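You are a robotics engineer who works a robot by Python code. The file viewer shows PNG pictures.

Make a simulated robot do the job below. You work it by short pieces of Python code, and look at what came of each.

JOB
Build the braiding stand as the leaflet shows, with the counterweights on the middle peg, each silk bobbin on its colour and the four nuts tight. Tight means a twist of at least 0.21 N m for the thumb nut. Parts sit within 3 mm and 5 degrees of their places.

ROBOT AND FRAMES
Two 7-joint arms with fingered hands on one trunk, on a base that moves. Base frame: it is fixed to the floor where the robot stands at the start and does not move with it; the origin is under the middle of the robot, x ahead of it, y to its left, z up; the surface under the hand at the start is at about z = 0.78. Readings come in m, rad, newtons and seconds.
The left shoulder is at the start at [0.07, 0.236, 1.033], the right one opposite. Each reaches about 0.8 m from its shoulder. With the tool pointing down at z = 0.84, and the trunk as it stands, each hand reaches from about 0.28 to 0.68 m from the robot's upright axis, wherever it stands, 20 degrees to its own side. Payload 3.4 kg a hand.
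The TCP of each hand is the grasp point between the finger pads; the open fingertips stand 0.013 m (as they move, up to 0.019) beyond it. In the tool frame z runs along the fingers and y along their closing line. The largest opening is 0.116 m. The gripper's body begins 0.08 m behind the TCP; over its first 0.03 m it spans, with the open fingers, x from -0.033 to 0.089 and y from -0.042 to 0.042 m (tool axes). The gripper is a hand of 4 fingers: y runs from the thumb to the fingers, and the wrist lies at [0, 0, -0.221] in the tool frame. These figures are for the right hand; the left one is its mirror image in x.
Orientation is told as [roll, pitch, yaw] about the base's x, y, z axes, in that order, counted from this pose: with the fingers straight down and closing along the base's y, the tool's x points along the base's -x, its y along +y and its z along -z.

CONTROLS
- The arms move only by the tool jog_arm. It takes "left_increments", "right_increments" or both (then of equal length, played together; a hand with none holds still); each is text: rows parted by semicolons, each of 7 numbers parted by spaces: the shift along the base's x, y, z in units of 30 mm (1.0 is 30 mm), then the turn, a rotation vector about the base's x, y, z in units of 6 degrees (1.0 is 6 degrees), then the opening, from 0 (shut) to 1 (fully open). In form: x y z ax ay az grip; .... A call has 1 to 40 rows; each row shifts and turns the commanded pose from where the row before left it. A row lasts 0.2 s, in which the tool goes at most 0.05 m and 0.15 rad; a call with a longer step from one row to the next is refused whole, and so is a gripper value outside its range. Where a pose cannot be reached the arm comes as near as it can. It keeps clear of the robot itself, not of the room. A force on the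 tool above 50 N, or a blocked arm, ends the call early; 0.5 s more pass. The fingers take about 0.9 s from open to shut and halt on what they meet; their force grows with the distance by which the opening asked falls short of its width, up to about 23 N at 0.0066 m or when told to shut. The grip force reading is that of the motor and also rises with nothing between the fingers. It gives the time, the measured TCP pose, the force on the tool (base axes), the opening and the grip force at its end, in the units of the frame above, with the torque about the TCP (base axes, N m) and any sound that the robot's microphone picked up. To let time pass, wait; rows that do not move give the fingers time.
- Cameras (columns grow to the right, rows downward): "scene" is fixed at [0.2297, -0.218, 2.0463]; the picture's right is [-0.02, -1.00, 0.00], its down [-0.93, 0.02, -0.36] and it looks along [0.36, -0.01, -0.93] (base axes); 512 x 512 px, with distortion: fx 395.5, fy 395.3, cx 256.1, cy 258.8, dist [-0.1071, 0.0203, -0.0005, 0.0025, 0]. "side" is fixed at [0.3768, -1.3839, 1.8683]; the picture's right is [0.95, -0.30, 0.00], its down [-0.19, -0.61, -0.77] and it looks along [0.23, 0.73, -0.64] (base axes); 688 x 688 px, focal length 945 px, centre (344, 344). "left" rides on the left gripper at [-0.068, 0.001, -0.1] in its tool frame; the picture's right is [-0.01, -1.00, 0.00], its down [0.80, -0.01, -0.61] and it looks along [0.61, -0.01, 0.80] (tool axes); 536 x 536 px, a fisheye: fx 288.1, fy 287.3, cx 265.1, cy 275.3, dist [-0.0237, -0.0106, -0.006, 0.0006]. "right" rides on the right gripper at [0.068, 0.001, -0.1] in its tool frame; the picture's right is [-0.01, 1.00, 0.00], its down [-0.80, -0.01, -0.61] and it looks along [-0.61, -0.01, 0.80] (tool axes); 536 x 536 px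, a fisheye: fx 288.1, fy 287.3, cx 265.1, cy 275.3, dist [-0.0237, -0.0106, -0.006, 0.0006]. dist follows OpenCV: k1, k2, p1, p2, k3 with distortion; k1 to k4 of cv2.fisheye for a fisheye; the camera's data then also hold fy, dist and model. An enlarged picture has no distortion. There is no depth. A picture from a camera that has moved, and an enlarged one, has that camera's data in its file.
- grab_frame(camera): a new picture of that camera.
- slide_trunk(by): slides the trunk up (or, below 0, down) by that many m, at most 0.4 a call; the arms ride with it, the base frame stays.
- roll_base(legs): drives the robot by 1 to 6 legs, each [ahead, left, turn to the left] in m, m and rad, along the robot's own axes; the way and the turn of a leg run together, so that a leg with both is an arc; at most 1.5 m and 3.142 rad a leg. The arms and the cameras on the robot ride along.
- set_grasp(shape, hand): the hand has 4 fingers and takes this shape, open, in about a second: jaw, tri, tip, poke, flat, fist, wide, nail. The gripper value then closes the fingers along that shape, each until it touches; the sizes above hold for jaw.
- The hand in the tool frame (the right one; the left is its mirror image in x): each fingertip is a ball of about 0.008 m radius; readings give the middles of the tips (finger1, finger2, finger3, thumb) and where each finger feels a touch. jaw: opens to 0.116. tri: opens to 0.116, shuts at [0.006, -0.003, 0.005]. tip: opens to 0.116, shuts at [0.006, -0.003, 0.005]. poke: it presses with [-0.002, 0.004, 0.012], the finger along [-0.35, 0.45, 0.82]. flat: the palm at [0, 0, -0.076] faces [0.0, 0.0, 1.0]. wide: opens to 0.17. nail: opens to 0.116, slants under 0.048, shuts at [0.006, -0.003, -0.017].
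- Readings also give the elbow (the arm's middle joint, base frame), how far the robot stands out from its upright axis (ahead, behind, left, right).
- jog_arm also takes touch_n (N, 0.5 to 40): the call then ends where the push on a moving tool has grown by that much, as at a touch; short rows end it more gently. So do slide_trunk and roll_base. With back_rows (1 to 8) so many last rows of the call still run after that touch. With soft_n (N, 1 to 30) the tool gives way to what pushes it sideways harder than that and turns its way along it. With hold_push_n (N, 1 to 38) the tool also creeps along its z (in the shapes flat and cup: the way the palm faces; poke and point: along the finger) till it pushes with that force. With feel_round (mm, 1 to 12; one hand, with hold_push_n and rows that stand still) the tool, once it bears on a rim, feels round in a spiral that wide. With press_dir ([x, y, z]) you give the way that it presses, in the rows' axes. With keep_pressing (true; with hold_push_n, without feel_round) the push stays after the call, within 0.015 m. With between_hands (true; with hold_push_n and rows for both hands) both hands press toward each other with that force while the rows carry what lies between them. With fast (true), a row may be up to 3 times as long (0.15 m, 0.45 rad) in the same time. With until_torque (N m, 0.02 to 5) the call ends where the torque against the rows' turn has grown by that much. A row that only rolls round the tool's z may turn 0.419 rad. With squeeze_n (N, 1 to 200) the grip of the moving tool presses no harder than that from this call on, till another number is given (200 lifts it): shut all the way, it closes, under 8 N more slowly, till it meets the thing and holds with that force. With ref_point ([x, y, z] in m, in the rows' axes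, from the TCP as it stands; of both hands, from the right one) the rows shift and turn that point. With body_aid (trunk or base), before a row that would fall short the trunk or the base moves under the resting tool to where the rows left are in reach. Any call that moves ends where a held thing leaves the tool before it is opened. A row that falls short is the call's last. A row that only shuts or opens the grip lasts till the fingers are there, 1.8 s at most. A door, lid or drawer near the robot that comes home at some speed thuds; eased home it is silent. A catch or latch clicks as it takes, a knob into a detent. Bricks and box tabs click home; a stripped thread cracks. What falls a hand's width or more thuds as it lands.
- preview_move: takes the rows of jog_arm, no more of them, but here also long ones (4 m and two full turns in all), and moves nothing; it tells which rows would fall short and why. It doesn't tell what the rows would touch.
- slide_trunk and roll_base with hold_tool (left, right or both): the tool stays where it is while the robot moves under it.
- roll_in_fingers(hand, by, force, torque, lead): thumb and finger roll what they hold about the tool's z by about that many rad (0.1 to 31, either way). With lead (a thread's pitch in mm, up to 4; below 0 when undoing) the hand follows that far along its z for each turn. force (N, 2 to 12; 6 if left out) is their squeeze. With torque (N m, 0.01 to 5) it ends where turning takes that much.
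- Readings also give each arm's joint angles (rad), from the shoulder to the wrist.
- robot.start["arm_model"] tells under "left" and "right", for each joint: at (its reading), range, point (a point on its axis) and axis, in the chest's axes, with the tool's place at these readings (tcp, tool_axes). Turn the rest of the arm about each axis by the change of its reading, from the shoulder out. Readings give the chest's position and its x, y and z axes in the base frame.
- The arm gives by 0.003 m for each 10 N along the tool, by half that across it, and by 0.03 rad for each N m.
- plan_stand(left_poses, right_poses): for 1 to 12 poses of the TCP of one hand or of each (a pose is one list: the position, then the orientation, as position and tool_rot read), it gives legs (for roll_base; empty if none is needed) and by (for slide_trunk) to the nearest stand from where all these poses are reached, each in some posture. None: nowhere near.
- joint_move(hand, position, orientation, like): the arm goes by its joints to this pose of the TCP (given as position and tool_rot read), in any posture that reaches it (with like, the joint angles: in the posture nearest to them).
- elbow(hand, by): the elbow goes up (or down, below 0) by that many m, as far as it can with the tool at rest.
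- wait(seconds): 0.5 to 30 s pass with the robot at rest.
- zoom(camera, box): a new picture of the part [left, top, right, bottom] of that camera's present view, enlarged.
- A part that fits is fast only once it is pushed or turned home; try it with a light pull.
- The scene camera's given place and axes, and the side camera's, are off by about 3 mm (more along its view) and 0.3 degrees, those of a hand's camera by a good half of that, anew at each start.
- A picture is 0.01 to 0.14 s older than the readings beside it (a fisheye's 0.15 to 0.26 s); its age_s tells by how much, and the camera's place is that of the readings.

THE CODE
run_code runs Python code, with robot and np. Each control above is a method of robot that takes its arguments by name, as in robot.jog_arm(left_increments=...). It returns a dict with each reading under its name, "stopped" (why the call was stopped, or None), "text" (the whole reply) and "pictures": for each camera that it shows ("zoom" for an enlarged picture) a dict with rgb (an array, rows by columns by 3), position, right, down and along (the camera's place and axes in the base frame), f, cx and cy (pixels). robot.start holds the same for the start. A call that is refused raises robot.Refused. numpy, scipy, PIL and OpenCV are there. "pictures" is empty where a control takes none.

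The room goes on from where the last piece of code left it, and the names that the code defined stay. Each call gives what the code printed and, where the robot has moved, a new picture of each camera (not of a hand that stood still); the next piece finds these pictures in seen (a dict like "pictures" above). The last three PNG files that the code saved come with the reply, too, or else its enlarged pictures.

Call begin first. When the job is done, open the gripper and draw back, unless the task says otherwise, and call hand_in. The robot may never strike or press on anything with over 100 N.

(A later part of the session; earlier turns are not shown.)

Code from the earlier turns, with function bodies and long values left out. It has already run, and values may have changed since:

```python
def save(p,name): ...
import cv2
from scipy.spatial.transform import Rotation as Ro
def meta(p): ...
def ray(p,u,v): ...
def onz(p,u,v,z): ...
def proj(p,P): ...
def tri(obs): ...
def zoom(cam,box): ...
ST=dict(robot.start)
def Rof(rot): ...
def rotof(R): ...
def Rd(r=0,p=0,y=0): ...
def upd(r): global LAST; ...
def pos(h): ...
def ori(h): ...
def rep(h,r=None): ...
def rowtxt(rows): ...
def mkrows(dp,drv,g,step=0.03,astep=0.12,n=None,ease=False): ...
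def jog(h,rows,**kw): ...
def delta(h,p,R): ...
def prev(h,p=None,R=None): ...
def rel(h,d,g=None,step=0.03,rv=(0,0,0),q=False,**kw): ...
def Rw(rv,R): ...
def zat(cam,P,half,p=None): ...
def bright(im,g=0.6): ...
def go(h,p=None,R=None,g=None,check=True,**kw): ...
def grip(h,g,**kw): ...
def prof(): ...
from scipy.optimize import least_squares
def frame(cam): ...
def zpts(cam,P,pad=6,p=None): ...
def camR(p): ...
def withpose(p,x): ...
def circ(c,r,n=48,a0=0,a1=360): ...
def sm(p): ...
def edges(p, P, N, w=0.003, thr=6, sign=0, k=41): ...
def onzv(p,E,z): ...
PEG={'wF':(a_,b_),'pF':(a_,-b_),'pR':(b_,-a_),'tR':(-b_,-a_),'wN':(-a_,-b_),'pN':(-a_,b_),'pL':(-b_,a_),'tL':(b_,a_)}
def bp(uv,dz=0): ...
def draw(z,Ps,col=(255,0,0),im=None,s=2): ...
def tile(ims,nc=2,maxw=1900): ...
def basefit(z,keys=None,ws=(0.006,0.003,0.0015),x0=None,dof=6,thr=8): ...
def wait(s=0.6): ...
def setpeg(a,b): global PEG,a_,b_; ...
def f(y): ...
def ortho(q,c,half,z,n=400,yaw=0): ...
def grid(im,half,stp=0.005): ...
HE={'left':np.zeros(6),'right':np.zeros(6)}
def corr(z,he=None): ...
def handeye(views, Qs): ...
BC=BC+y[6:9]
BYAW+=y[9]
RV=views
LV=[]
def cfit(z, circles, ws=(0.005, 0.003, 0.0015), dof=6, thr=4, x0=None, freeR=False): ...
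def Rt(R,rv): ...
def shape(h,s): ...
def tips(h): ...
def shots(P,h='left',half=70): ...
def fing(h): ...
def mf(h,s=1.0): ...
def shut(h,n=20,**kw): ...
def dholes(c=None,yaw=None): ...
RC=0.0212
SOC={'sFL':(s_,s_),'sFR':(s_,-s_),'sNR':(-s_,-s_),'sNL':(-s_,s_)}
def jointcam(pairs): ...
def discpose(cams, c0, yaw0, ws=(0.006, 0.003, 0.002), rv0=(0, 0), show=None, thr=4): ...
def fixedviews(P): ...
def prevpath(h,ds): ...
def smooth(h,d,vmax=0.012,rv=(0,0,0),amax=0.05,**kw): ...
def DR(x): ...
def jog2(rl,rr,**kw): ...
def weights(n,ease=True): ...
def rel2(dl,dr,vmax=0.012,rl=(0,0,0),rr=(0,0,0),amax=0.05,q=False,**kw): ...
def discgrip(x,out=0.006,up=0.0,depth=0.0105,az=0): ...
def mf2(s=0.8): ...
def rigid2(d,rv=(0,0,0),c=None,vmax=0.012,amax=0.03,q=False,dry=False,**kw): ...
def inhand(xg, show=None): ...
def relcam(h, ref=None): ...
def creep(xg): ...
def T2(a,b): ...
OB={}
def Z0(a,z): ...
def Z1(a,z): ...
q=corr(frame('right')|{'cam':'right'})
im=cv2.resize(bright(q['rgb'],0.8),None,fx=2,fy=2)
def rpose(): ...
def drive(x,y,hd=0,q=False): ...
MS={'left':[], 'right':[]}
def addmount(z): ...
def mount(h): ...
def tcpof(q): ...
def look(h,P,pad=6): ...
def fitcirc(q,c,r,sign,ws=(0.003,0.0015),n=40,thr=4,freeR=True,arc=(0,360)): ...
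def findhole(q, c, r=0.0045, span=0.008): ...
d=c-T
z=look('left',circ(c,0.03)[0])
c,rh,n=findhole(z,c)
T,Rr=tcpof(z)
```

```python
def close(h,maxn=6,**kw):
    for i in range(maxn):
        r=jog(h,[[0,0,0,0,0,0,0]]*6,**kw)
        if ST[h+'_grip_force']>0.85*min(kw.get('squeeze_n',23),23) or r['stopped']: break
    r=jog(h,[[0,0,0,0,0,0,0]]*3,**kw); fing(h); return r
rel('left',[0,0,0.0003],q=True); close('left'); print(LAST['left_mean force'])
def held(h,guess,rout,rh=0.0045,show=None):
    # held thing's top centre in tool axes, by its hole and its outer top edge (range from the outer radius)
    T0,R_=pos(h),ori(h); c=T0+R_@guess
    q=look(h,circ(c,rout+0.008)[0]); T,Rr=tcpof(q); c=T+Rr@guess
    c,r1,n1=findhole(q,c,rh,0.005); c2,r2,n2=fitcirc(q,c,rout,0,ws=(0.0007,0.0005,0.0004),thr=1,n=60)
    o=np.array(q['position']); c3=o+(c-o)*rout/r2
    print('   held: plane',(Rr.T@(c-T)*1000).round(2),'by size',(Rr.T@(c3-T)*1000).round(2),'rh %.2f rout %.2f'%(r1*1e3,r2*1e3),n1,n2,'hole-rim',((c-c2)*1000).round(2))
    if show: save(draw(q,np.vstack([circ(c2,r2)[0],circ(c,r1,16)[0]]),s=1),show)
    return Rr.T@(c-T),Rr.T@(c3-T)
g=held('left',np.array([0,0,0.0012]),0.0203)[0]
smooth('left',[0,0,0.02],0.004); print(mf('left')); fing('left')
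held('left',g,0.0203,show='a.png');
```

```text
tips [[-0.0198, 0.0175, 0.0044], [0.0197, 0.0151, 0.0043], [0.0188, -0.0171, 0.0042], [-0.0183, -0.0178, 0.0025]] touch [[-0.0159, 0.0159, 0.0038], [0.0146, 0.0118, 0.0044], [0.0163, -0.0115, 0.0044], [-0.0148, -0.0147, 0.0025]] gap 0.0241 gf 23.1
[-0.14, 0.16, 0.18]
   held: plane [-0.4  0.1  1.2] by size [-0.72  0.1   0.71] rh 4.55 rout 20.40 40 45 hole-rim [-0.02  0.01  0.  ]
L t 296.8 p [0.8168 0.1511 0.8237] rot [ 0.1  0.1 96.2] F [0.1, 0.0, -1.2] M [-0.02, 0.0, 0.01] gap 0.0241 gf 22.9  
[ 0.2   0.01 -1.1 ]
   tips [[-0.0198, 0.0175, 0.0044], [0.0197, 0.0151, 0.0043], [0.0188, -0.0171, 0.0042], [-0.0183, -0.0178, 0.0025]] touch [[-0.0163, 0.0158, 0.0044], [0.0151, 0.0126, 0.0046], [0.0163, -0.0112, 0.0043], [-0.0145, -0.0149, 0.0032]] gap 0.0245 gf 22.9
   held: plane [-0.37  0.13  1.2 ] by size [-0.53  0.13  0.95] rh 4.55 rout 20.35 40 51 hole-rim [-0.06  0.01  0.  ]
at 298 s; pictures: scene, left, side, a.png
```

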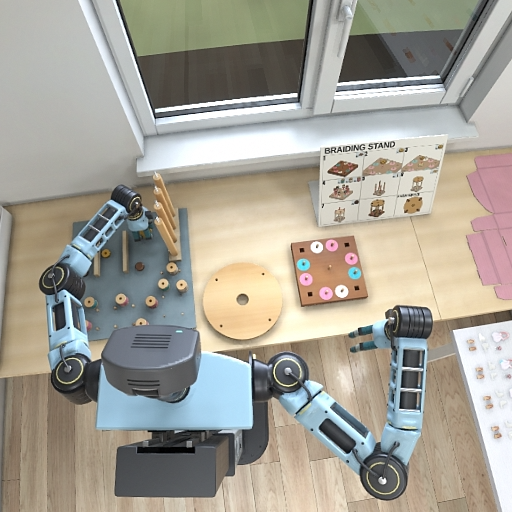

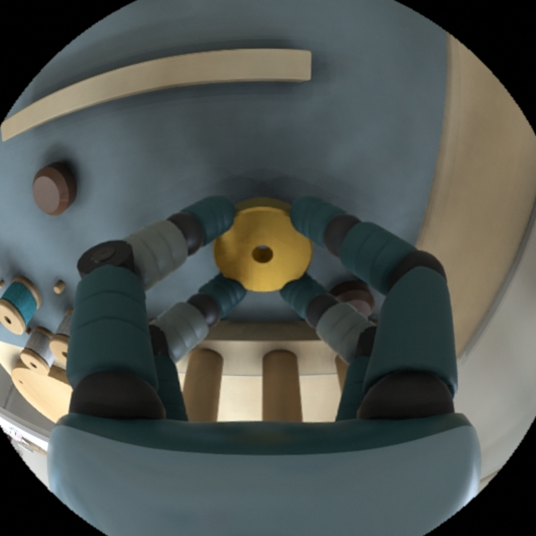

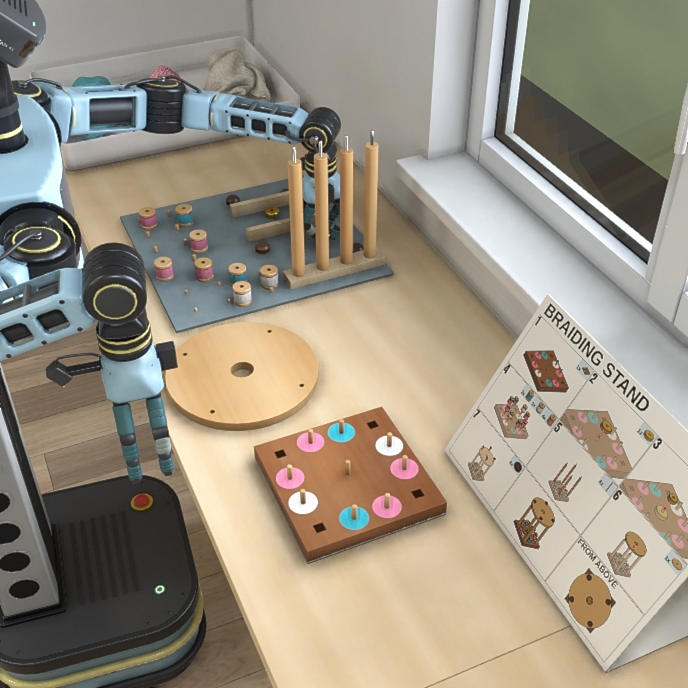

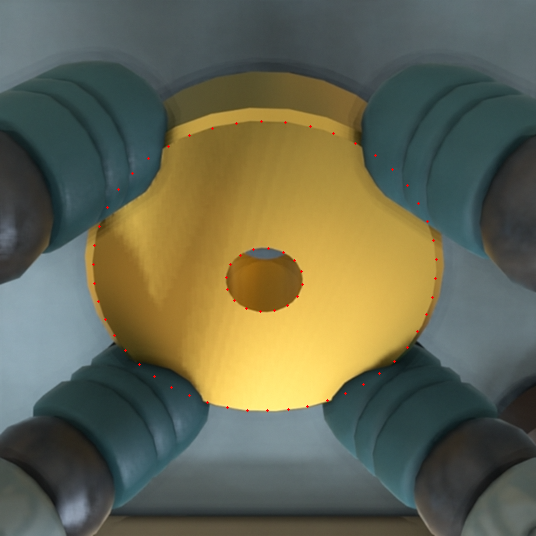

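```python
smooth('left',[0,0,0.05],0.01); smooth('left',np.array([0.62,0.17,0.873])-pos('left'),0.02); wait()
a,b=held('left',g,0.0203)
assert abs(a[0]-g[0])<0.0006
drive(0.21,-0.47); wait(); a,b=held('left',g,0.0203)
assert abs(a[0]-g[0])<0.001
print(prev('left',[BC[0],BC[1],0.86],Rd(0,0,96.2)))
dp,drv=delta('left',[BC[0],BC[1],0.873],Rd(0,0,96.2)); smooth('left',dp,0.02,rv=np.degrees(drv)); wait()
a,b=held('left',g,0.0203)
print(ST['left_joint angles'],ST['left_elbow'])
```

```text
L t 300.0 p [0.8164 0.1527 0.8727] rot [ 0.1  0.1 96.2] F [-0.4, 0.7, -1.2] M [-0.01, -0.02, 0.0] gap 0.0245 gf 22.7  
L t 303.2 p [0.6211 0.1704 0.8728] rot [ 0.1  0.1 96.2] F [-0.2, 0.6, -1.7] M [0.03, 0.02, 0.0] gap 0.0241 gf 22.8  
   held: plane [-0.1  -0.04  1.2 ] by size [-0.28 -0.04  0.93] rh 4.53 rout 20.35 40 47 hole-rim [-0.05  0.03  0.  ]
robot [ 0.2095 -0.4659  0.005 ] 
   held: plane [-0.12 -0.08  1.2 ] by size [-0.07 -0.08  1.27] rh 4.54 rout 20.29 38 43 hole-rim [-0.01 -0.06  0.  ]
every row is in reach
left fingertips at the last pose, as now bent (base frame): [[0.653, -0.454, 0.856], [0.66, -0.491, 0.856], [0.691, -0.488, 0.856], [0.689, -0.45, 0.857]]
L t 311.4 p [ 0.6705 -0.4699  0.8725] rot [ 0.1  0.  96.2] F [-1.1, -0.9, -1.3] M [-0.02, 0.01, -0.03] gap 0.0244 gf 22.4  
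   held: plane [ 0.07 -0.14  1.2 ] by size [ 0.04 -0.14  1.15] rh 4.53 rout 20.31 40 46 hole-rim [-0.01 -0.03  0.  ]
[1.3, 0.229, -1.37, 1.506, -1.845, 1.684, 1.34] [0.5458, -0.1925, 1.0662]
at 312 s; pictures: scene, right, left, side, 496_zoom.png, 500_zoom.png, 505_zoom.png
```

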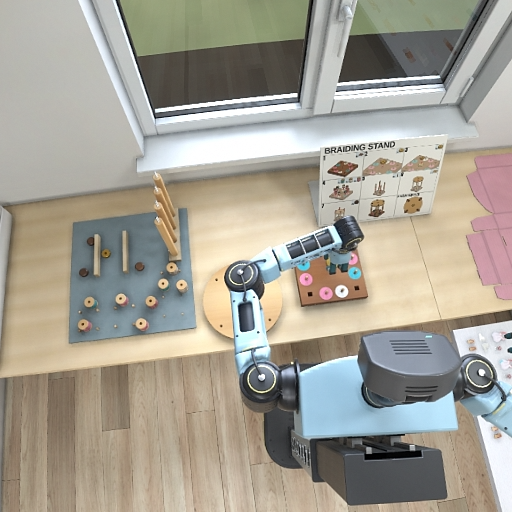

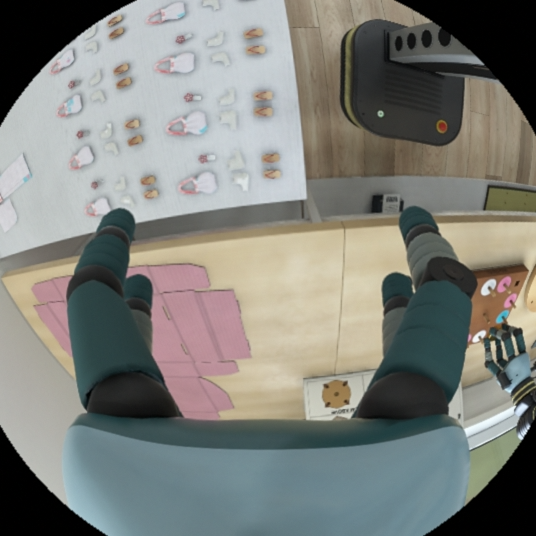

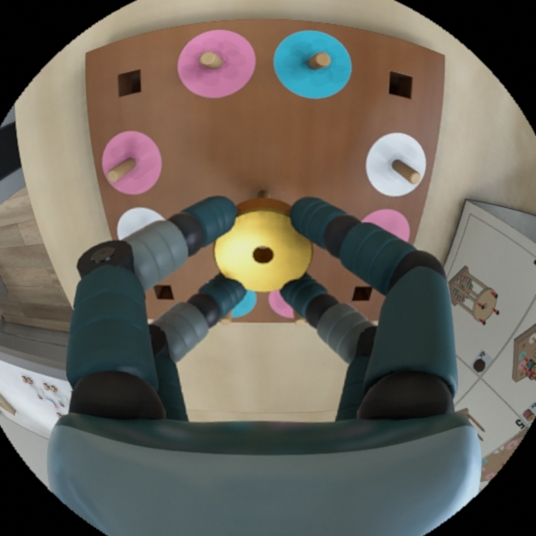

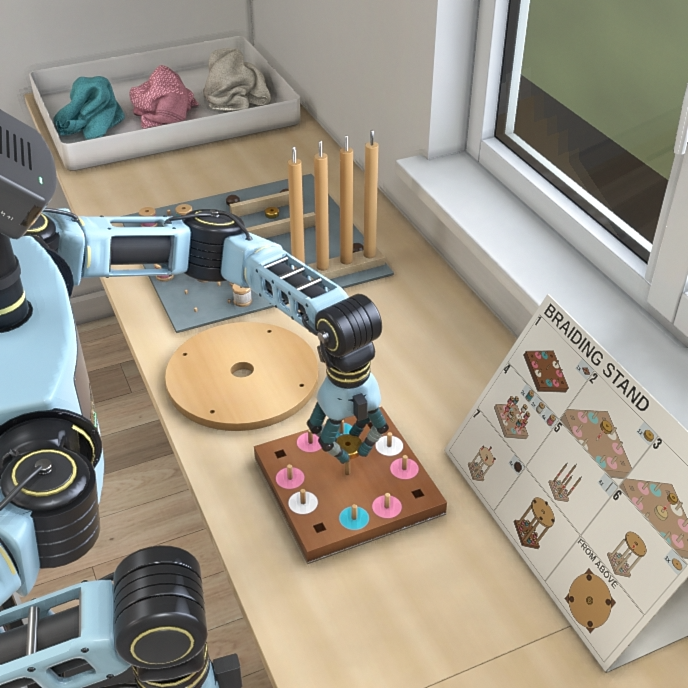

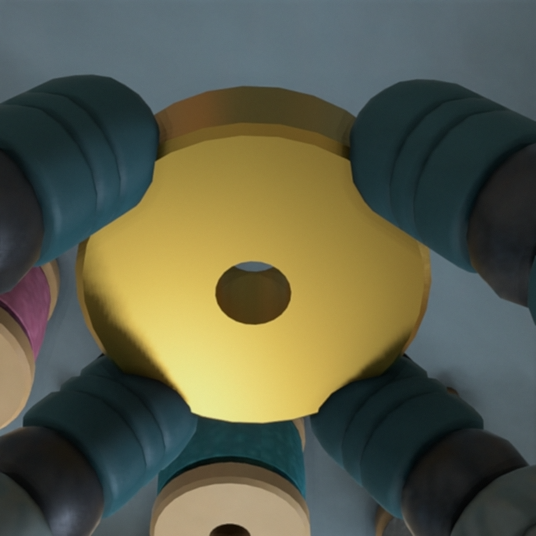

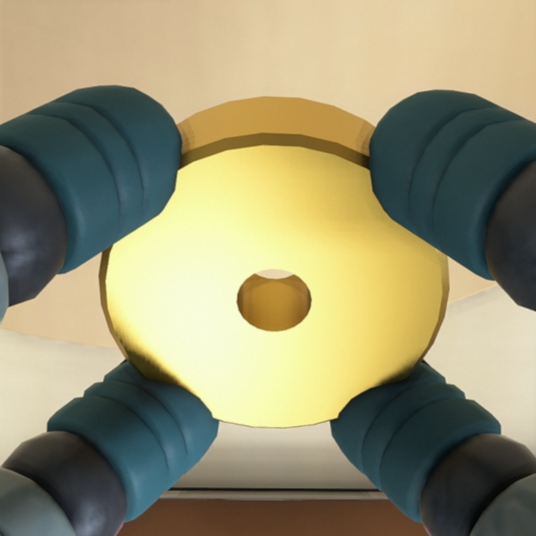

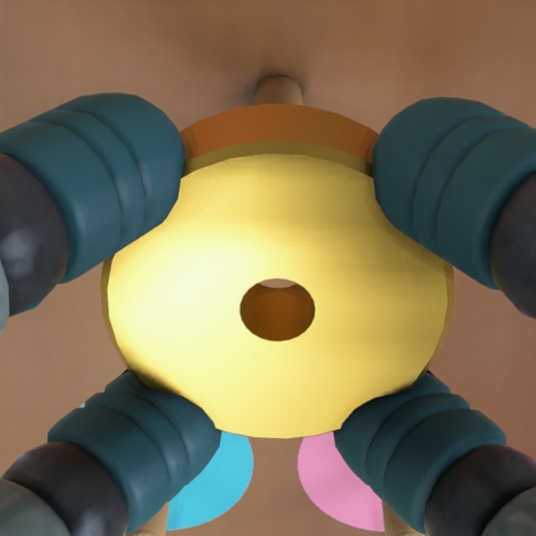

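```python
def onzv(p,E,z):
    E=np.atleast_2d(E); fy=p.get('fy',p['f'])
    if p.get('dist') is not None:
        K=np.array([[p['f'],0,p['cx']],[0,fy,p['cy']],[0,0,1.]]); D=np.array(p['dist'],float)
        xy=(cv2.fisheye.undistortPoints(E[None].astype(float),K,D[:4])[0] if 'fish' in p['model'] else cv2.undistortPoints(E[:,None].astype(float),K,D)[:,0])
    else: xy=np.c_[(E[:,0]-p['cx'])/p['f'],(E[:,1]-p['cy'])/p['f']]
    d=np.c_[xy,np.ones(len(E))]@camR(p).T; o=np.array(p['position']); return o+d*((z-o[2])/d[:,2])[:,None]
FILLED={}; LEGS=set()
def sq(c,half,yaw,n,margin=0.8):
    P=[];N=[]
    for k in range(4):
        a=yaw+k*np.pi/2; nn=np.array([np.cos(a),np.sin(a),0]); tt=np.array([-nn[1],nn[0],0])
        for s in np.linspace(-margin,margin,n): P.append(c+half*nn+s*half*tt); N.append(nn)
    return np.array(P),np.array(N)
BH=0.11
def basemodel():
    M=[]
    for k,v in PEG.items():
        if k not in FILLED: M.append(circ(bp(v),RC,40)+(-1,'c'))
    for k,v in SOC.items():
        if k not in LEGS: M.append(sq(bp(v),0.0075,BYAW,7,0.7)+(1,'s'))
    M.append(sq(bp((0,0)),BH,BYAW,30,0.95)+(1,'b'))
    return M
def occluded(q,P,T,R,extra=()):
    # rough mask: fingers, hand body and spheres in extra
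    o=np.array(q['position']); d=P-o; L=np.linalg.norm(d,axis=1); d=d/L[:,None]; bad=np.zeros(len(P),bool)
    S=list(extra)
    for t in np.array(ST[q['cam']+'_fingertips']):
        sg=np.sign(t[1]) or 1; b=np.array([t[0],sg*0.027,-0.085]); v=t-b; dd=np.linalg.norm(v); a=(0.045**2-0.052**2+dd**2)/(2*dd); hh=np.sqrt(max(0.045**2-a*a,0))
        u=v/dd; nrm=np.array([0,u[2],-u[1]])*sg; kn=b+a*u+hh*nrm
        for s in np.linspace(0,1,8): S+=[(T+R@(b+s*(kn-b)),0.0135),(T+R@(kn+s*(t-kn)),0.0115)]
    for c,r in S:
        tt=d@(c-o); bad|=(np.linalg.norm((c-o)-d*tt[:,None],axis=1)<r)&(tt<L)&(tt>0)
    dc=d@camR(q); bad|=(dc[:,1]/np.maximum(dc[:,2],1e-3)>0.5)|(dc[:,2]<0.6)
    return bad
def locate(q,M=None,extra=(),ws=(0.004,0.002,0.0012),show=None,thr=4,verbose=True):
    M=M or basemodel(); x=np.zeros(6); sm(q); hand=q['cam'] in('left','right')
    for w in ws:
        qq=withpose(q,x); Ps=[];Ns=[];Es=[];tag=[]
        if hand: T,R=tcpof(qq)
        for P,N,sg,tg in M:
            m=~occluded(qq,P,T,R,extra) if hand else np.ones(len(P),bool)
            if tg=='b': m&=((qq['position']-P)*N).sum(1)<0
            if m.sum()<2: continue
            E,ok,b=edges(qq,P[m],N[m],w=w,thr=thr,sign=sg); Ps.append(P[m][ok]); Ns.append(N[m][ok]); Es.append(E[ok]); tag+=[tg]*ok.sum()
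        P=np.vstack(Ps); N=np.vstack(Ns); E=np.vstack(Es); tag=np.array(tag)
        def f(x): return np.r_[((onzv(withpose(q,x),E,P[:,2])-P)*N).sum(1)/0.0002,x[:3]/0.002,x[3:]/0.003]
        s=least_squares(f,x,loss='soft_l1' if w==ws[0] else 'cauchy',f_scale=1.5,x_scale=0.001); x=s.x
    r=s.fun[:-6]*0.2; qq=withpose(q,x)
    if verbose: print('   locate',(x[:3]*1000).round(1),np.degrees(x[3:]).round(2),{t:(int((tag==t).sum()),round(float(np.median(r[tag==t])),2)) for t in set(tag)},'mad %.2f'%np.median(abs(r)))
    if show: save(draw(qq,E,(0,255,0),draw(qq,np.vstack([m[0] for m in M]))),show)
    return qq
def raw(h):
    p=frame(h); p['cam']=h; p['tcp']=pos(h); p['R']=ori(h); addmount(p); return corr(p)
ex=lambda h,r=0.026:[(pos(h)+ori(h)@[0,0,0.008],r)]
q=locate(raw('left'),extra=ex('left'),show='a.png'); print(tcpof(q)[0],np.degrees(rotof(tcpof(q)[1])))
q=locate(look('left',np.vstack([circ(bp(PEG[k]),RC)[0] for k in('pL','tL','wF','pN')])),extra=ex('left'),show='b.png'); print(tcpof(q)[0],np.degrees(rotof(tcpof(q)[1])))
```

```text
locate [-0.5 -0.  -2.1] [-0.09  0.04 -0.02] {np.str_('b'): (43, -0.38), np.str_('s'): (76, -0.08), np.str_('c'): (203, 0.08)} mad 0.16
[ 0.6717 -0.4712  0.8717] [ 0.0933  0.0997 96.2293]
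   locate [-0.4  1.3 -2.3] [-0.58  0.05 -0.  ] {np.str_('b'): (40, -0.36), np.str_('s'): (67, -0.17), np.str_('c'): (190, 0.09)} mad 0.21
[ 0.6717 -0.4706  0.8721] [ 0.1566  0.5883 96.2454]
at 312 s; pictures: a.png, b.png
```

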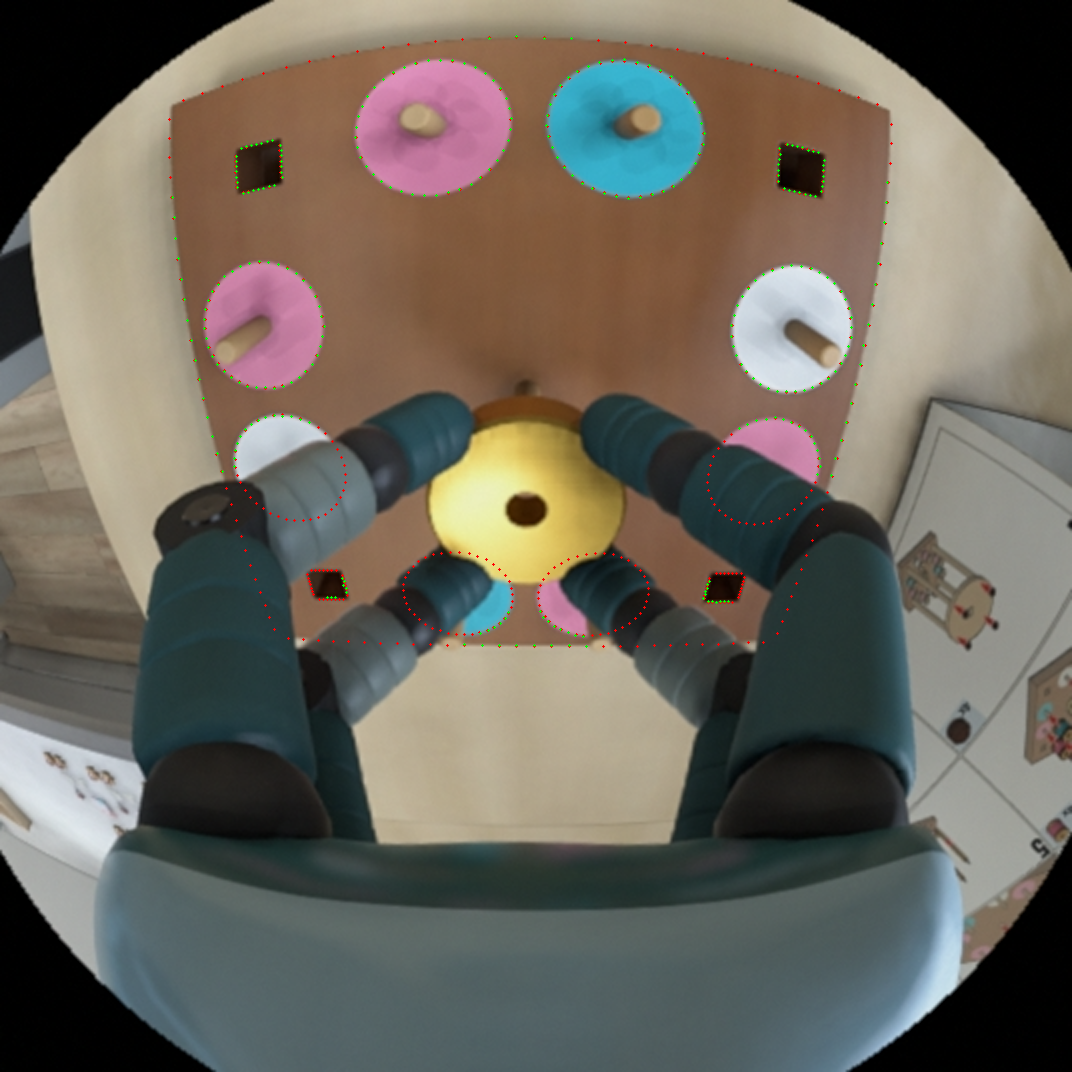

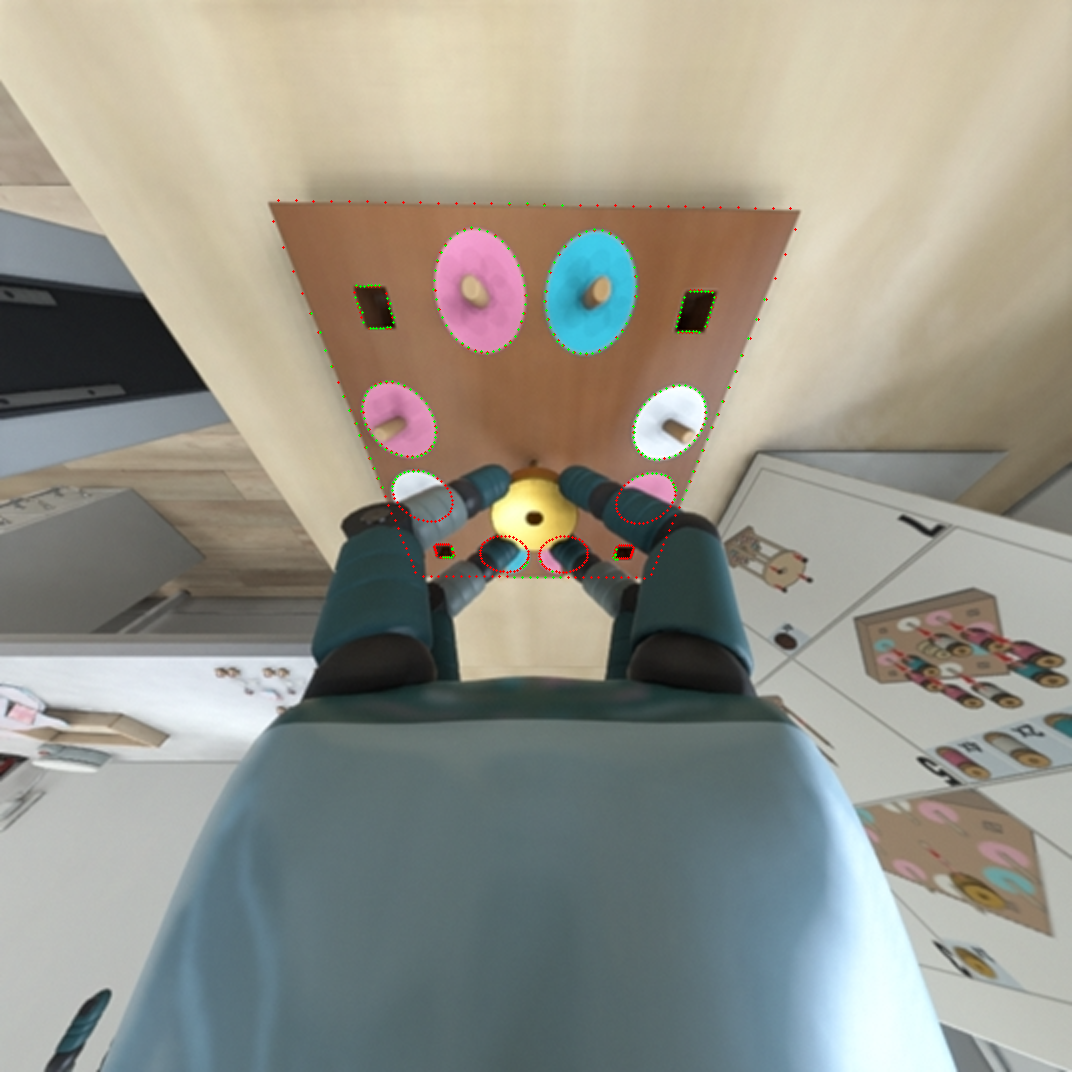

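```python
BH=0.1096
def servo(h,target,top,H,zbot,yaw,rex=0.026,tol=0.00035,n=6,rh=0.0045,M=None,extra=()):
    # top: held part's top centre in tool axes; H: its height; brings its bottom centre over target at height zbot
    for i in range(n):
        wait(); q=locate(raw(h),M=M,extra=[(pos(h)+ori(h)@(top+[0,0,H/2]),rex)]+list(extra),verbose=(i==0))
        T,R=tcpof(q); c=T+R@top
        if rh:
            c1,r1,n1=fitcirc(q,c,rh,1,ws=(0.002,0.001),thr=2,n=24)
            dd=c1-c
        else: dd=np.zeros(3)
        bot=c+R@[0,0,H]; e=np.array([target[0],target[1],zbot])-bot
        rv=np.degrees(Ro.from_matrix(Rd(0,0,yaw)@R.T).as_rotvec())
        print('   servo err',(e*1000).round(2),'raw-hole minus model',(dd*1000).round(2),'rot',rv.round(2))
        if np.linalg.norm(e[:2])<tol and abs(e[2])<0.0015: return bot,q
        if np.linalg.norm(rv)<0.5: rv=rv*0
        rel(h,e*[1,1,1 if abs(e[2])>0.001 else 0],step=0.006,rv=rv,q=True)
    return None,q
top=b.copy()
bot,q=servo('left',BC,top,0.014,BC[2]+0.025+0.003,96.2)
if bot is not None:
    z0=pos('left')[2]
    r=rel('left',[0,0,-0.032],step=0.002,touch_n=3); print('sank',z0-pos('left')[2],mf('left')); fing('left')
save(zat('side',BC+[0,0,0.02],45),'a.png')
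```

```text
locate [-0.8  0.  -2.2] [-0.08 -0.03 -0.01] {np.str_('b'): (45, -0.08), np.str_('s'): (77, -0.07), np.str_('c'): (203, 0.06)} mad 0.12
   servo err [ -0.61   1.88 -20.11] raw-hole minus model [-0.19 -0.09  0.  ] rot [ 0.1  -0.02 -0.05]
   servo err [-0.79  0.84  0.05] raw-hole minus model [-0.14  0.01  0.  ] rot [-0.04 -0.07 -0.04]
   servo err [ 0.26 -0.23  0.05] raw-hole minus model [-0.12  0.01  0.  ] rot [-0.07 -0.04 -0.05]
L t 317.9 p [ 0.6705 -0.4686  0.8449] rot [ 0.1  0.1 96.2] F [-0.1, -2.6, -1.6] M [-0.01, 0.01, 0.03] gap 0.0243 gf 23.1 STOP: stopped in row 7 (left hand): the force on the tool changed by as much as was asked; the commanded pose now lies on the row's line, as far along as the tool got
sank 0.008500000000000063 [ 0.13 -1.8  -2.01]
   tips [[-0.0188, 0.018, 0.0038], [0.0197, 0.0151, 0.0043], [0.0188, -0.0171, 0.0042], [-0.0183, -0.0178, 0.0025]] touch [[-0.0161, 0.0147, 0.003], [0.0153, 0.0119, 0.0045], [0.0162, -0.0123, 0.0045], [-0.0148, -0.0146, 0.0022]] gap 0.0243 gf 22.5
at 319 s; pictures: scene, left, side, a.png
```

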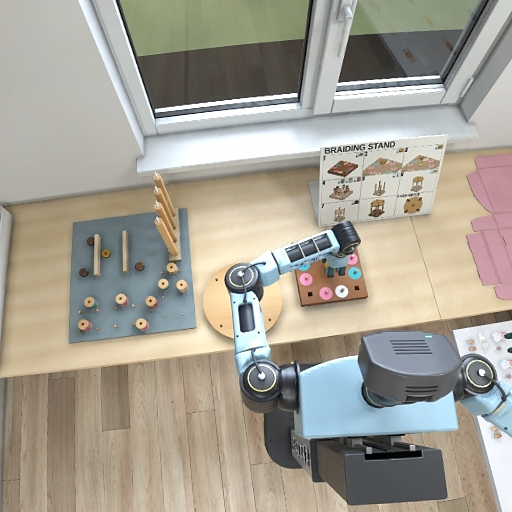

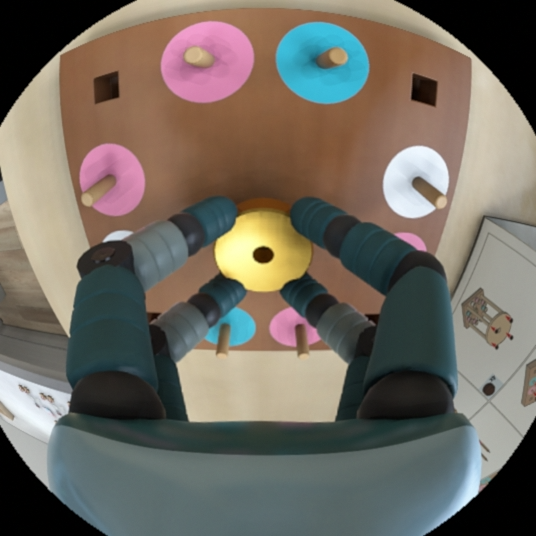

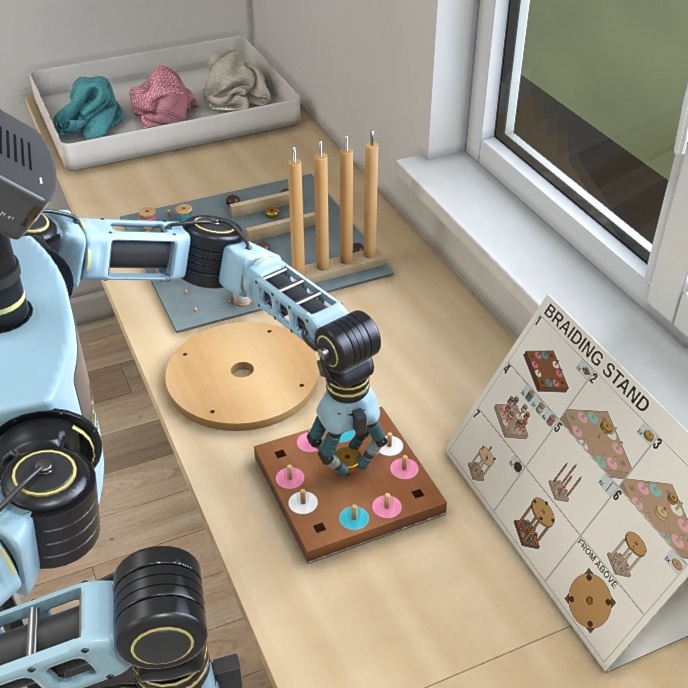

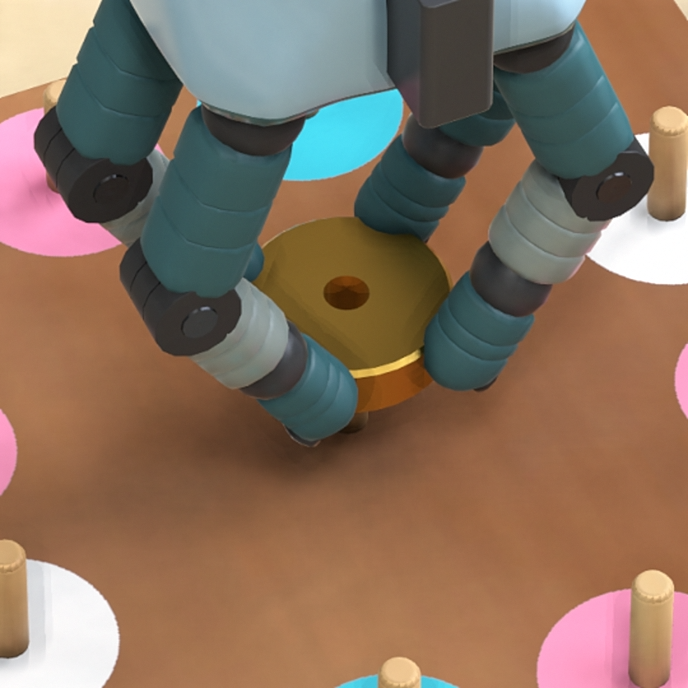

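```python
def lower(h,zfinal,W=0.0,step=0.004,fz=2.5,over=0.003,verbose=True,maxn=30):
    # goes down in steps, giving way to side forces, until the part bears on something
    F=mf(h,0.6)
    for i in range(maxn):
        left=pos(h)[2]-zfinal
        if left<-over: print('   no contact at depth'); return False
        dz=step if left>step+0.002 else 0.0012
        lat=np.clip(F[:2]*0.00025,-0.0008,0.0008)*(np.abs(F[:2])>0.6)
        r=rel(h,[lat[0],lat[1],-dz],step=0.002,q=True,touch_n=7); F=mf(h,0.6)
        if verbose: print('   z-left %.1f'%((pos(h)[2]-zfinal)*1000),F)
        if F[2]+W>fz: 
            return pos(h)[2]-zfinal<0.003
    return False
ok=lower('left',BC[2]+0.014+top[2]+0.001,W=1.3); print(ok)
q=locate(raw('left'),extra=ex('left')); T,R=tcpof(q); print((T+R@top-BC)*1000)
save(zat('side',BC+[0,0,0.02],45),'a.png')
```

```text
z-left 16.6 [ 0.09 -0.58 -0.93]
   z-left 12.7 [ 0.3  -0.57 -1.25]
   z-left 8.0 [-0.09 -0.28 -1.27]
   z-left 5.5 [-0.54 -2.18 -0.24]
   z-left 4.3 [-0.71 -1.07 -0.51]
   z-left 1.6 [-0.35 -0.3  -1.34]
   z-left -0.5 [-0.08  0.37 -1.55]
   z-left 0.3 [-0.18 -0.24 -1.21]
   z-left -0.7 [-0.03  0.33 -1.28]
   z-left -2.6 [ 0.01  0.   -0.74]
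   z-left -2.7 [0.35 0.7  1.88]
True
   locate [ 1.4 -1.1 -1.5] [0.04 0.08 0.01] {np.str_('b'): (27, -0.2), np.str_('s'): (24, -0.09), np.str_('c'): (177, 0.05)} mad 0.11
[ 0.4762 -1.1895 10.    ]
at 336 s; pictures: scene, left, side, a.png
```

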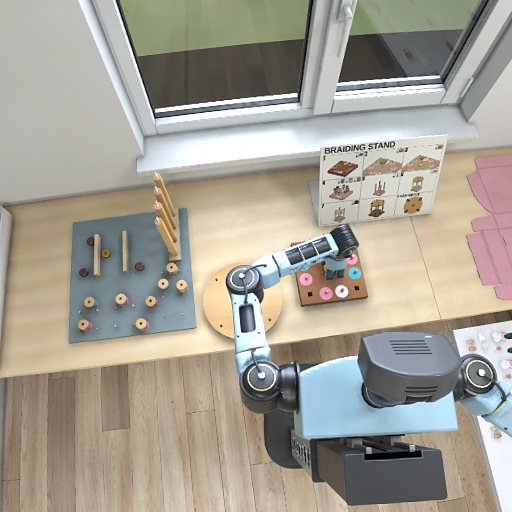

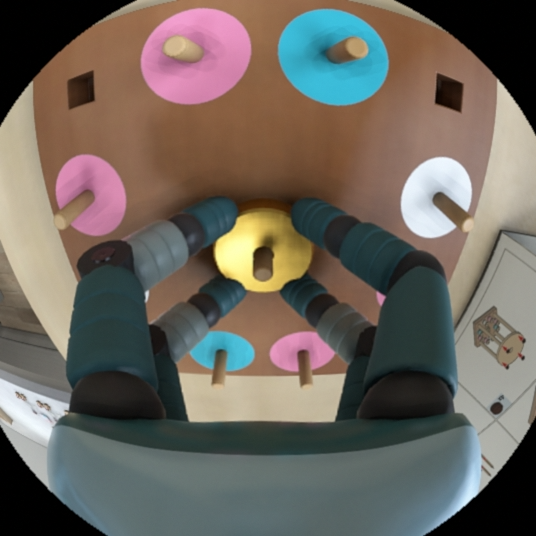

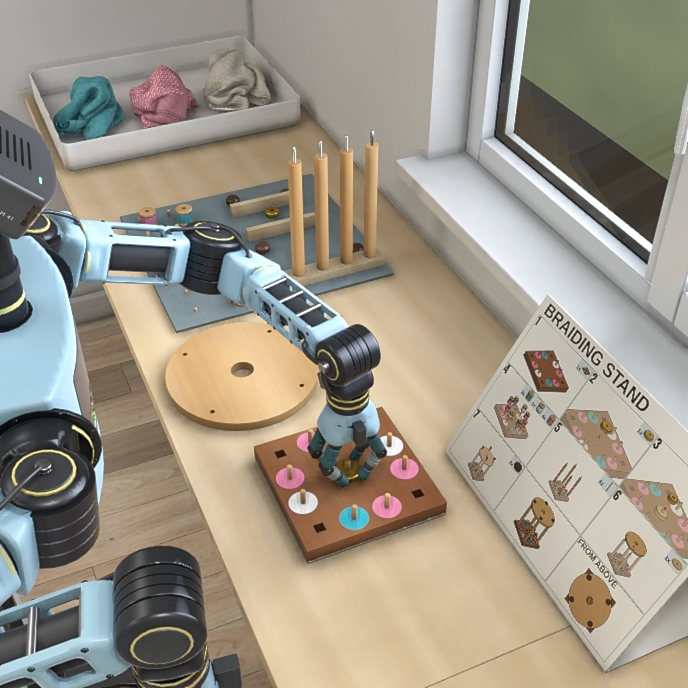

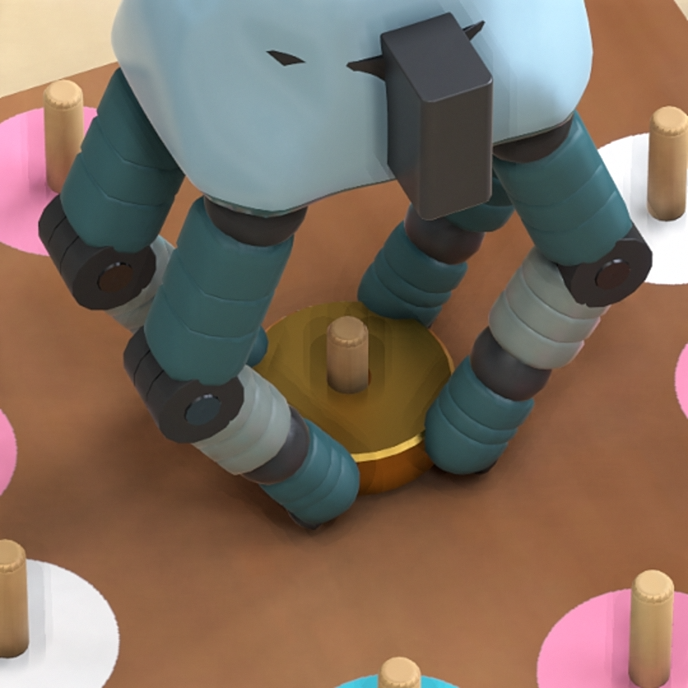

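```python
def opn(h,g,n=5):
    grip(h,g); return jog(h,[[0,0,0,0,0,0,g]]*n)
rel('left',[0,0,0.0005],q=True); opn('left',0.42); fing('left'); rel('left',[0,0,0.08],step=0.015); grip('left',1.0)
LVb=[];Q=[]
for p_,r_ in [([0.671,-0.469,0.93],(0,0,96)),([0.671,-0.469,0.90],(0,0,50)),([0.671,-0.469,0.92],(0,0,6)),([0.66,-0.469,0.90],(0,0,-40)),([0.65,-0.45,0.92],(0,15,30)),([0.67,-0.46,0.92],(0,-15,96)),([0.671,-0.469,0.90],(0,0,140)),([0.671,-0.469,0.92],(0,0,175)),([0.671,-0.469,0.90],(12,0,120)),([0.671,-0.469,0.88],(0,0,96))]:
    try: go('left',p_,Rd(*r_),q=True)
    except RuntimeError as e: print(e); continue
    wait(); p=frame('left'); p['cam']='left'; p['tcp']=pos('left'); p['R']=ori('left'); addmount(p)
    q=locate(corr(p),extra=[(BC+[0,0,0.01],0.025)]); LVb.append(p); Q.append(q)
y,res=handeye(LVb,Q); print(y[:3]*1000,np.degrees(y[3:6]),y[6:9]*1000,np.degrees(y[9]),res.std()); print(HE['left'][:3]*1000,np.degrees(HE['left'][3:]))
save(zat('side',BC+[0,0,0.02],45),'a.png')
```

```text
tips [[-0.019, 0.0328, 0.0035], [0.0186, 0.0328, 0.0041], [0.0187, -0.0323, 0.0049], [-0.0192, -0.0326, 0.0043]] touch [None, None, None, [-0.0157, -0.0367, 0.0143]] gap 0.0501 gf 0.3
L t 341.4 p [ 0.6693 -0.4708  0.9025] rot [ 0.   0.1 96.1] F [-0.6, 0.1, 0.1] M [0.01, 0.01, 0.01] gap 0.0494 gf 0.0  
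   locate [ 0.6 -0.6 -1.9] [-0.2  -0.01  0.17] {np.str_('b'): (111, 0.02), np.str_('s'): (110, -0.12), np.str_('c'): (315, 0.12)} mad 0.19
   locate [ 0.3  0.6 -2. ] [-0.26  0.14  0.15] {np.str_('b'): (90, -0.02), np.str_('s'): (81, -0.07), np.str_('c'): (307, 0.09)} mad 0.15
   locate [-0.3  0.  -2.1] [-0.22  0.19  0.07] {np.str_('b'): (98, -0.1), np.str_('s'): (111, -0.03), np.str_('c'): (313, 0.09)} mad 0.17
   locate [ 0.4 -0.5 -1.5] [ 0.12 -0.01  0.03] {np.str_('b'): (88, 0.06), np.str_('s'): (92, -0.07), np.str_('c'): (303, 0.12)} mad 0.17
   locate [-0.5 -0.5 -2.2] [-0.2   0.16  0.14] {np.str_('b'): (71, -0.01), np.str_('s'): (83, -0.16), np.str_('c'): (268, 0.13)} mad 0.20
   locate [ 0.7 -0.1 -1.1] [-0.09  0.11  0.04] {np.str_('b'): (80, -0.11), np.str_('s'): (109, -0.16), np.str_('c'): (317, 0.12)} mad 0.20
   locate [ 0.5  0.1 -1.5] [-0.05 -0.04  0.04] {np.str_('b'): (91, 0.16), np.str_('s'): (84, -0.17), np.str_('c'): (310, 0.11)} mad 0.20
   locate [ 0.7 -0.3 -1.7] [-0.03 -0.06 -0.01] {np.str_('b'): (87, -0.0), np.str_('s'): (111, -0.06), np.str_('c'): (314, 0.1)} mad 0.17
   locate [ 0.3 -0.5 -3.1] [-0.2  -0.2   0.02] {np.str_('b'): (85, 0.08), np.str_('s'): (109, -0.13), np.str_('c'): (279, 0.1)} mad 0.18
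   locate [-0.2  0.5 -1.4] [-0.18  0.13  0.02] {np.str_('b'): (52, -0.1), np.str_('s'): (108, -0.07), np.str_('c'): (277, 0.08)} mad 0.14
[0.9579 1.1    1.829 ] [-0.0231  0.0104  0.1674] [-0.2262  0.2449  1.0704] -0.20744643133007912 0.6678380466961923
[0.7243 1.5613 1.2042] [0.1384 0.0984 0.0549]
at 367 s; pictures: scene, left, side, a.png
```

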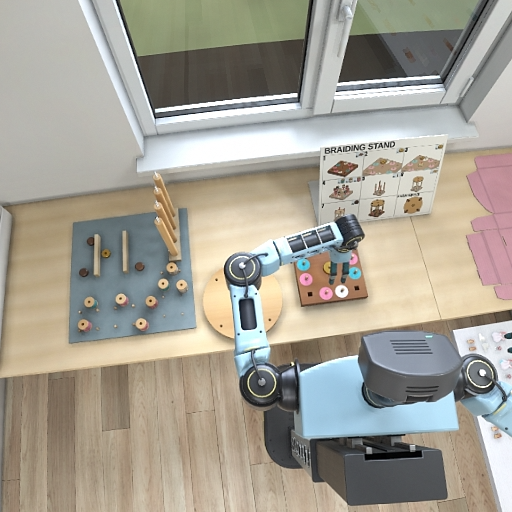

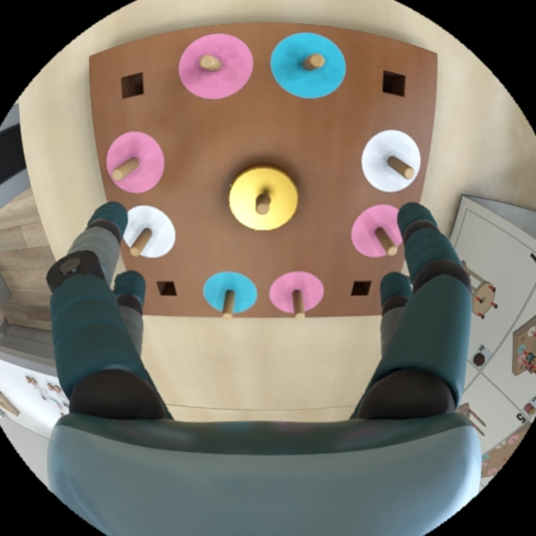

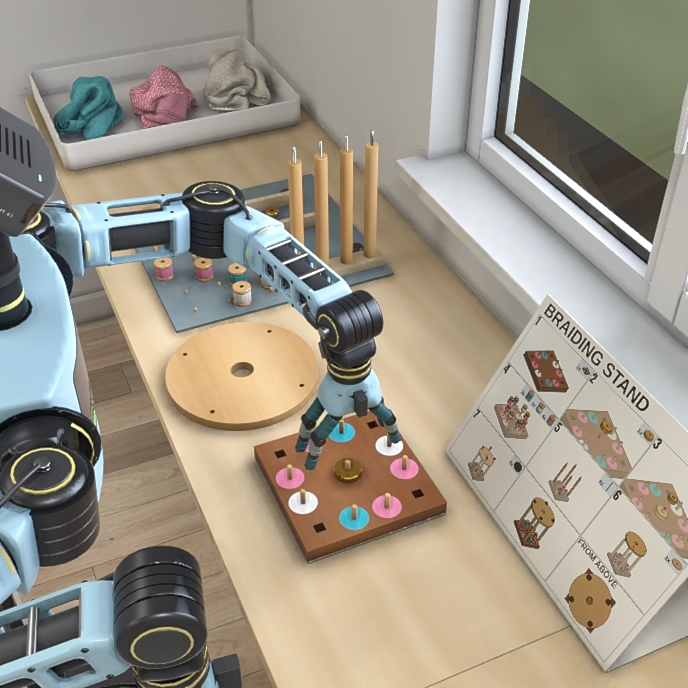

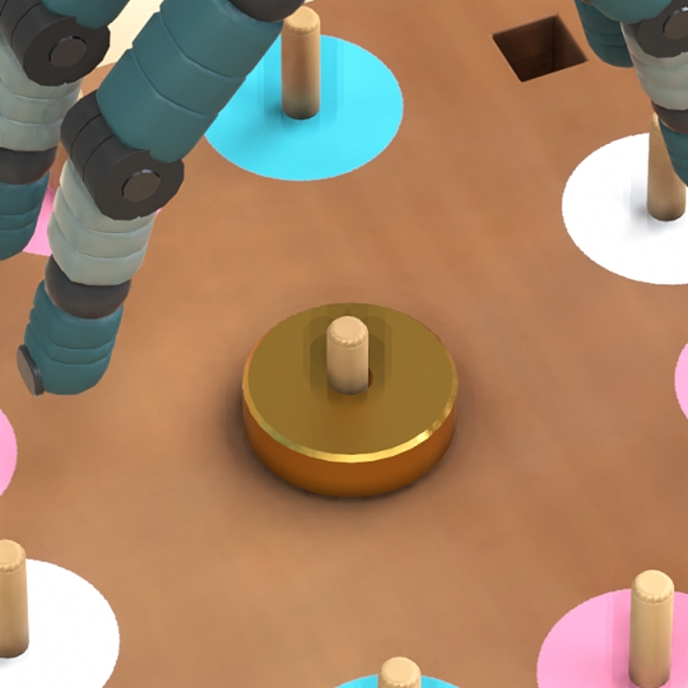

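```python
def handeye2(views,Qs):
    def f(y):
        out=[]
        for z,q in zip(views,Qs):
            c=corr(z,y[:6]); Rz=Ro.from_rotvec([0,0,y[8]]).as_matrix()
            qp=Rz@(q['position']-BC)+BC+np.r_[y[6:8],0]; qR=Rz@camR(q); dR=Ro.from_matrix(qR@camR(c).T).as_rotvec(); lever=z['tcp']-c['position']
            out+=list((qp-c['position']+np.cross(dR,lever))/0.0007)+list(dR/0.002)
        return np.r_[out,y[:3]/0.003,y[3:6]/0.003,y[8]/0.002]
    return least_squares(f,np.zeros(9),x_scale=0.001).x
y=handeye2(LVb,Q); print(y[:3]*1000,np.degrees(y[3:6]),y[6:8]*1000,np.degrees(y[8])); HE['left']=y[:6].copy()
print(mount('left'), np.mean(MS['left'],0)[:3],len(MS['left']))
for zz in [0.010,0.012,0.014]:
    cs=[fitcirc(q,BC+[0,0,zz],0.0205,0,ws=(0.0015,0.001),thr=3,n=40) for q in Q]
    C=np.array([c[0][:2] for c in cs]); print(zz,C.std(0)*1000,np.median([c[1] for c in cs]))
for zz in [0.023,0.025,0.027]:
    for k in ['tL','wN']:
        cs=[fitcirc(q,bp(PEG[k],zz),0.0035,0,ws=(0.0012,0.001),thr=3,n=20) for q in Q]
        C=np.array([c[0][:2] for c in cs]); print(zz,k,C.std(0)*1000,(C.mean(0)-bp(PEG[k])[:2])*1000)
go('left',[0.62,-0.26,0.90],Rd(0,0,96.4),g=0.36)
drive(0.21,-0.02)
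go('left',OB['Ws']*[1,1,0]+[0,0,0.875],Rd(0,0,96.4),step=0.02); wait()
q=look('left',circ(OB['Ws'],0.04)[0]); c,rh,n=findhole(q,OB['Ws']*[1,1,0]+[0,0,0.7985]); print(c,rh,n,fitcirc(q,c,0.0148,0,ws=(0.0008,0.0004),thr=1))
save(q['rgb'],'a.png')
```

```text
[0.8348 0.475  2.6968] [-0.0245  0.0841  0.0698] [-0.2716  0.2222] -0.07813574307144057
(array([-0.0662, -0.0003, -0.0985]), array([[-0.0091,  0.7945,  0.6072],
       [-1.    , -0.006 , -0.0071],
       [-0.002 , -0.6073,  0.7945]])) [-0.0683  0.0001 -0.1004] 27
0.01 [0.193  0.2858] 0.020375472908988366
0.012 [0.488 0.196] 0.020162174499716967
0.014 [0.8899 0.443 ] 0.01996102143345711
0.023 tL [0.3233 0.2768] [0.3396 0.1354]
0.023 wN [0.5827 0.4051] [-0.2005 -0.2291]
0.025 tL [0.5511 0.392 ] [ 0.2717 -0.0006]
0.025 wN [0.352 0.271] [-0.1578 -0.2631]
0.027 tL [0.4864 0.3067] [ 0.4425 -0.3009]
0.027 wN [0.3965 0.3625] [0.6165 0.3702]
L t 369.1 p [ 0.6199 -0.257   0.8981] rot [ 0.   0.4 96.5] F [0.4, 0.0, -0.2] M [0.01, -0.02, 0.02] gap 0.0406 gf 0.1  
robot [ 0.2146 -0.0223 -0.008 ] 
L t 374.2 p [0.7462 0.2959 0.8731] rot [ 0.4  0.2 96.3] F [0.4, -0.5, -0.2] M [0.01, 0.0, 0.02] gap 0.0406 gf 0.1  
[0.7471 0.2926 0.7985] 0.004486684423230167 40 (array([0.747 , 0.2934, 0.7985]), np.float64(0.014872266027646993), 35)
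at 375 s; pictures: scene, right, left, side, a.png
```

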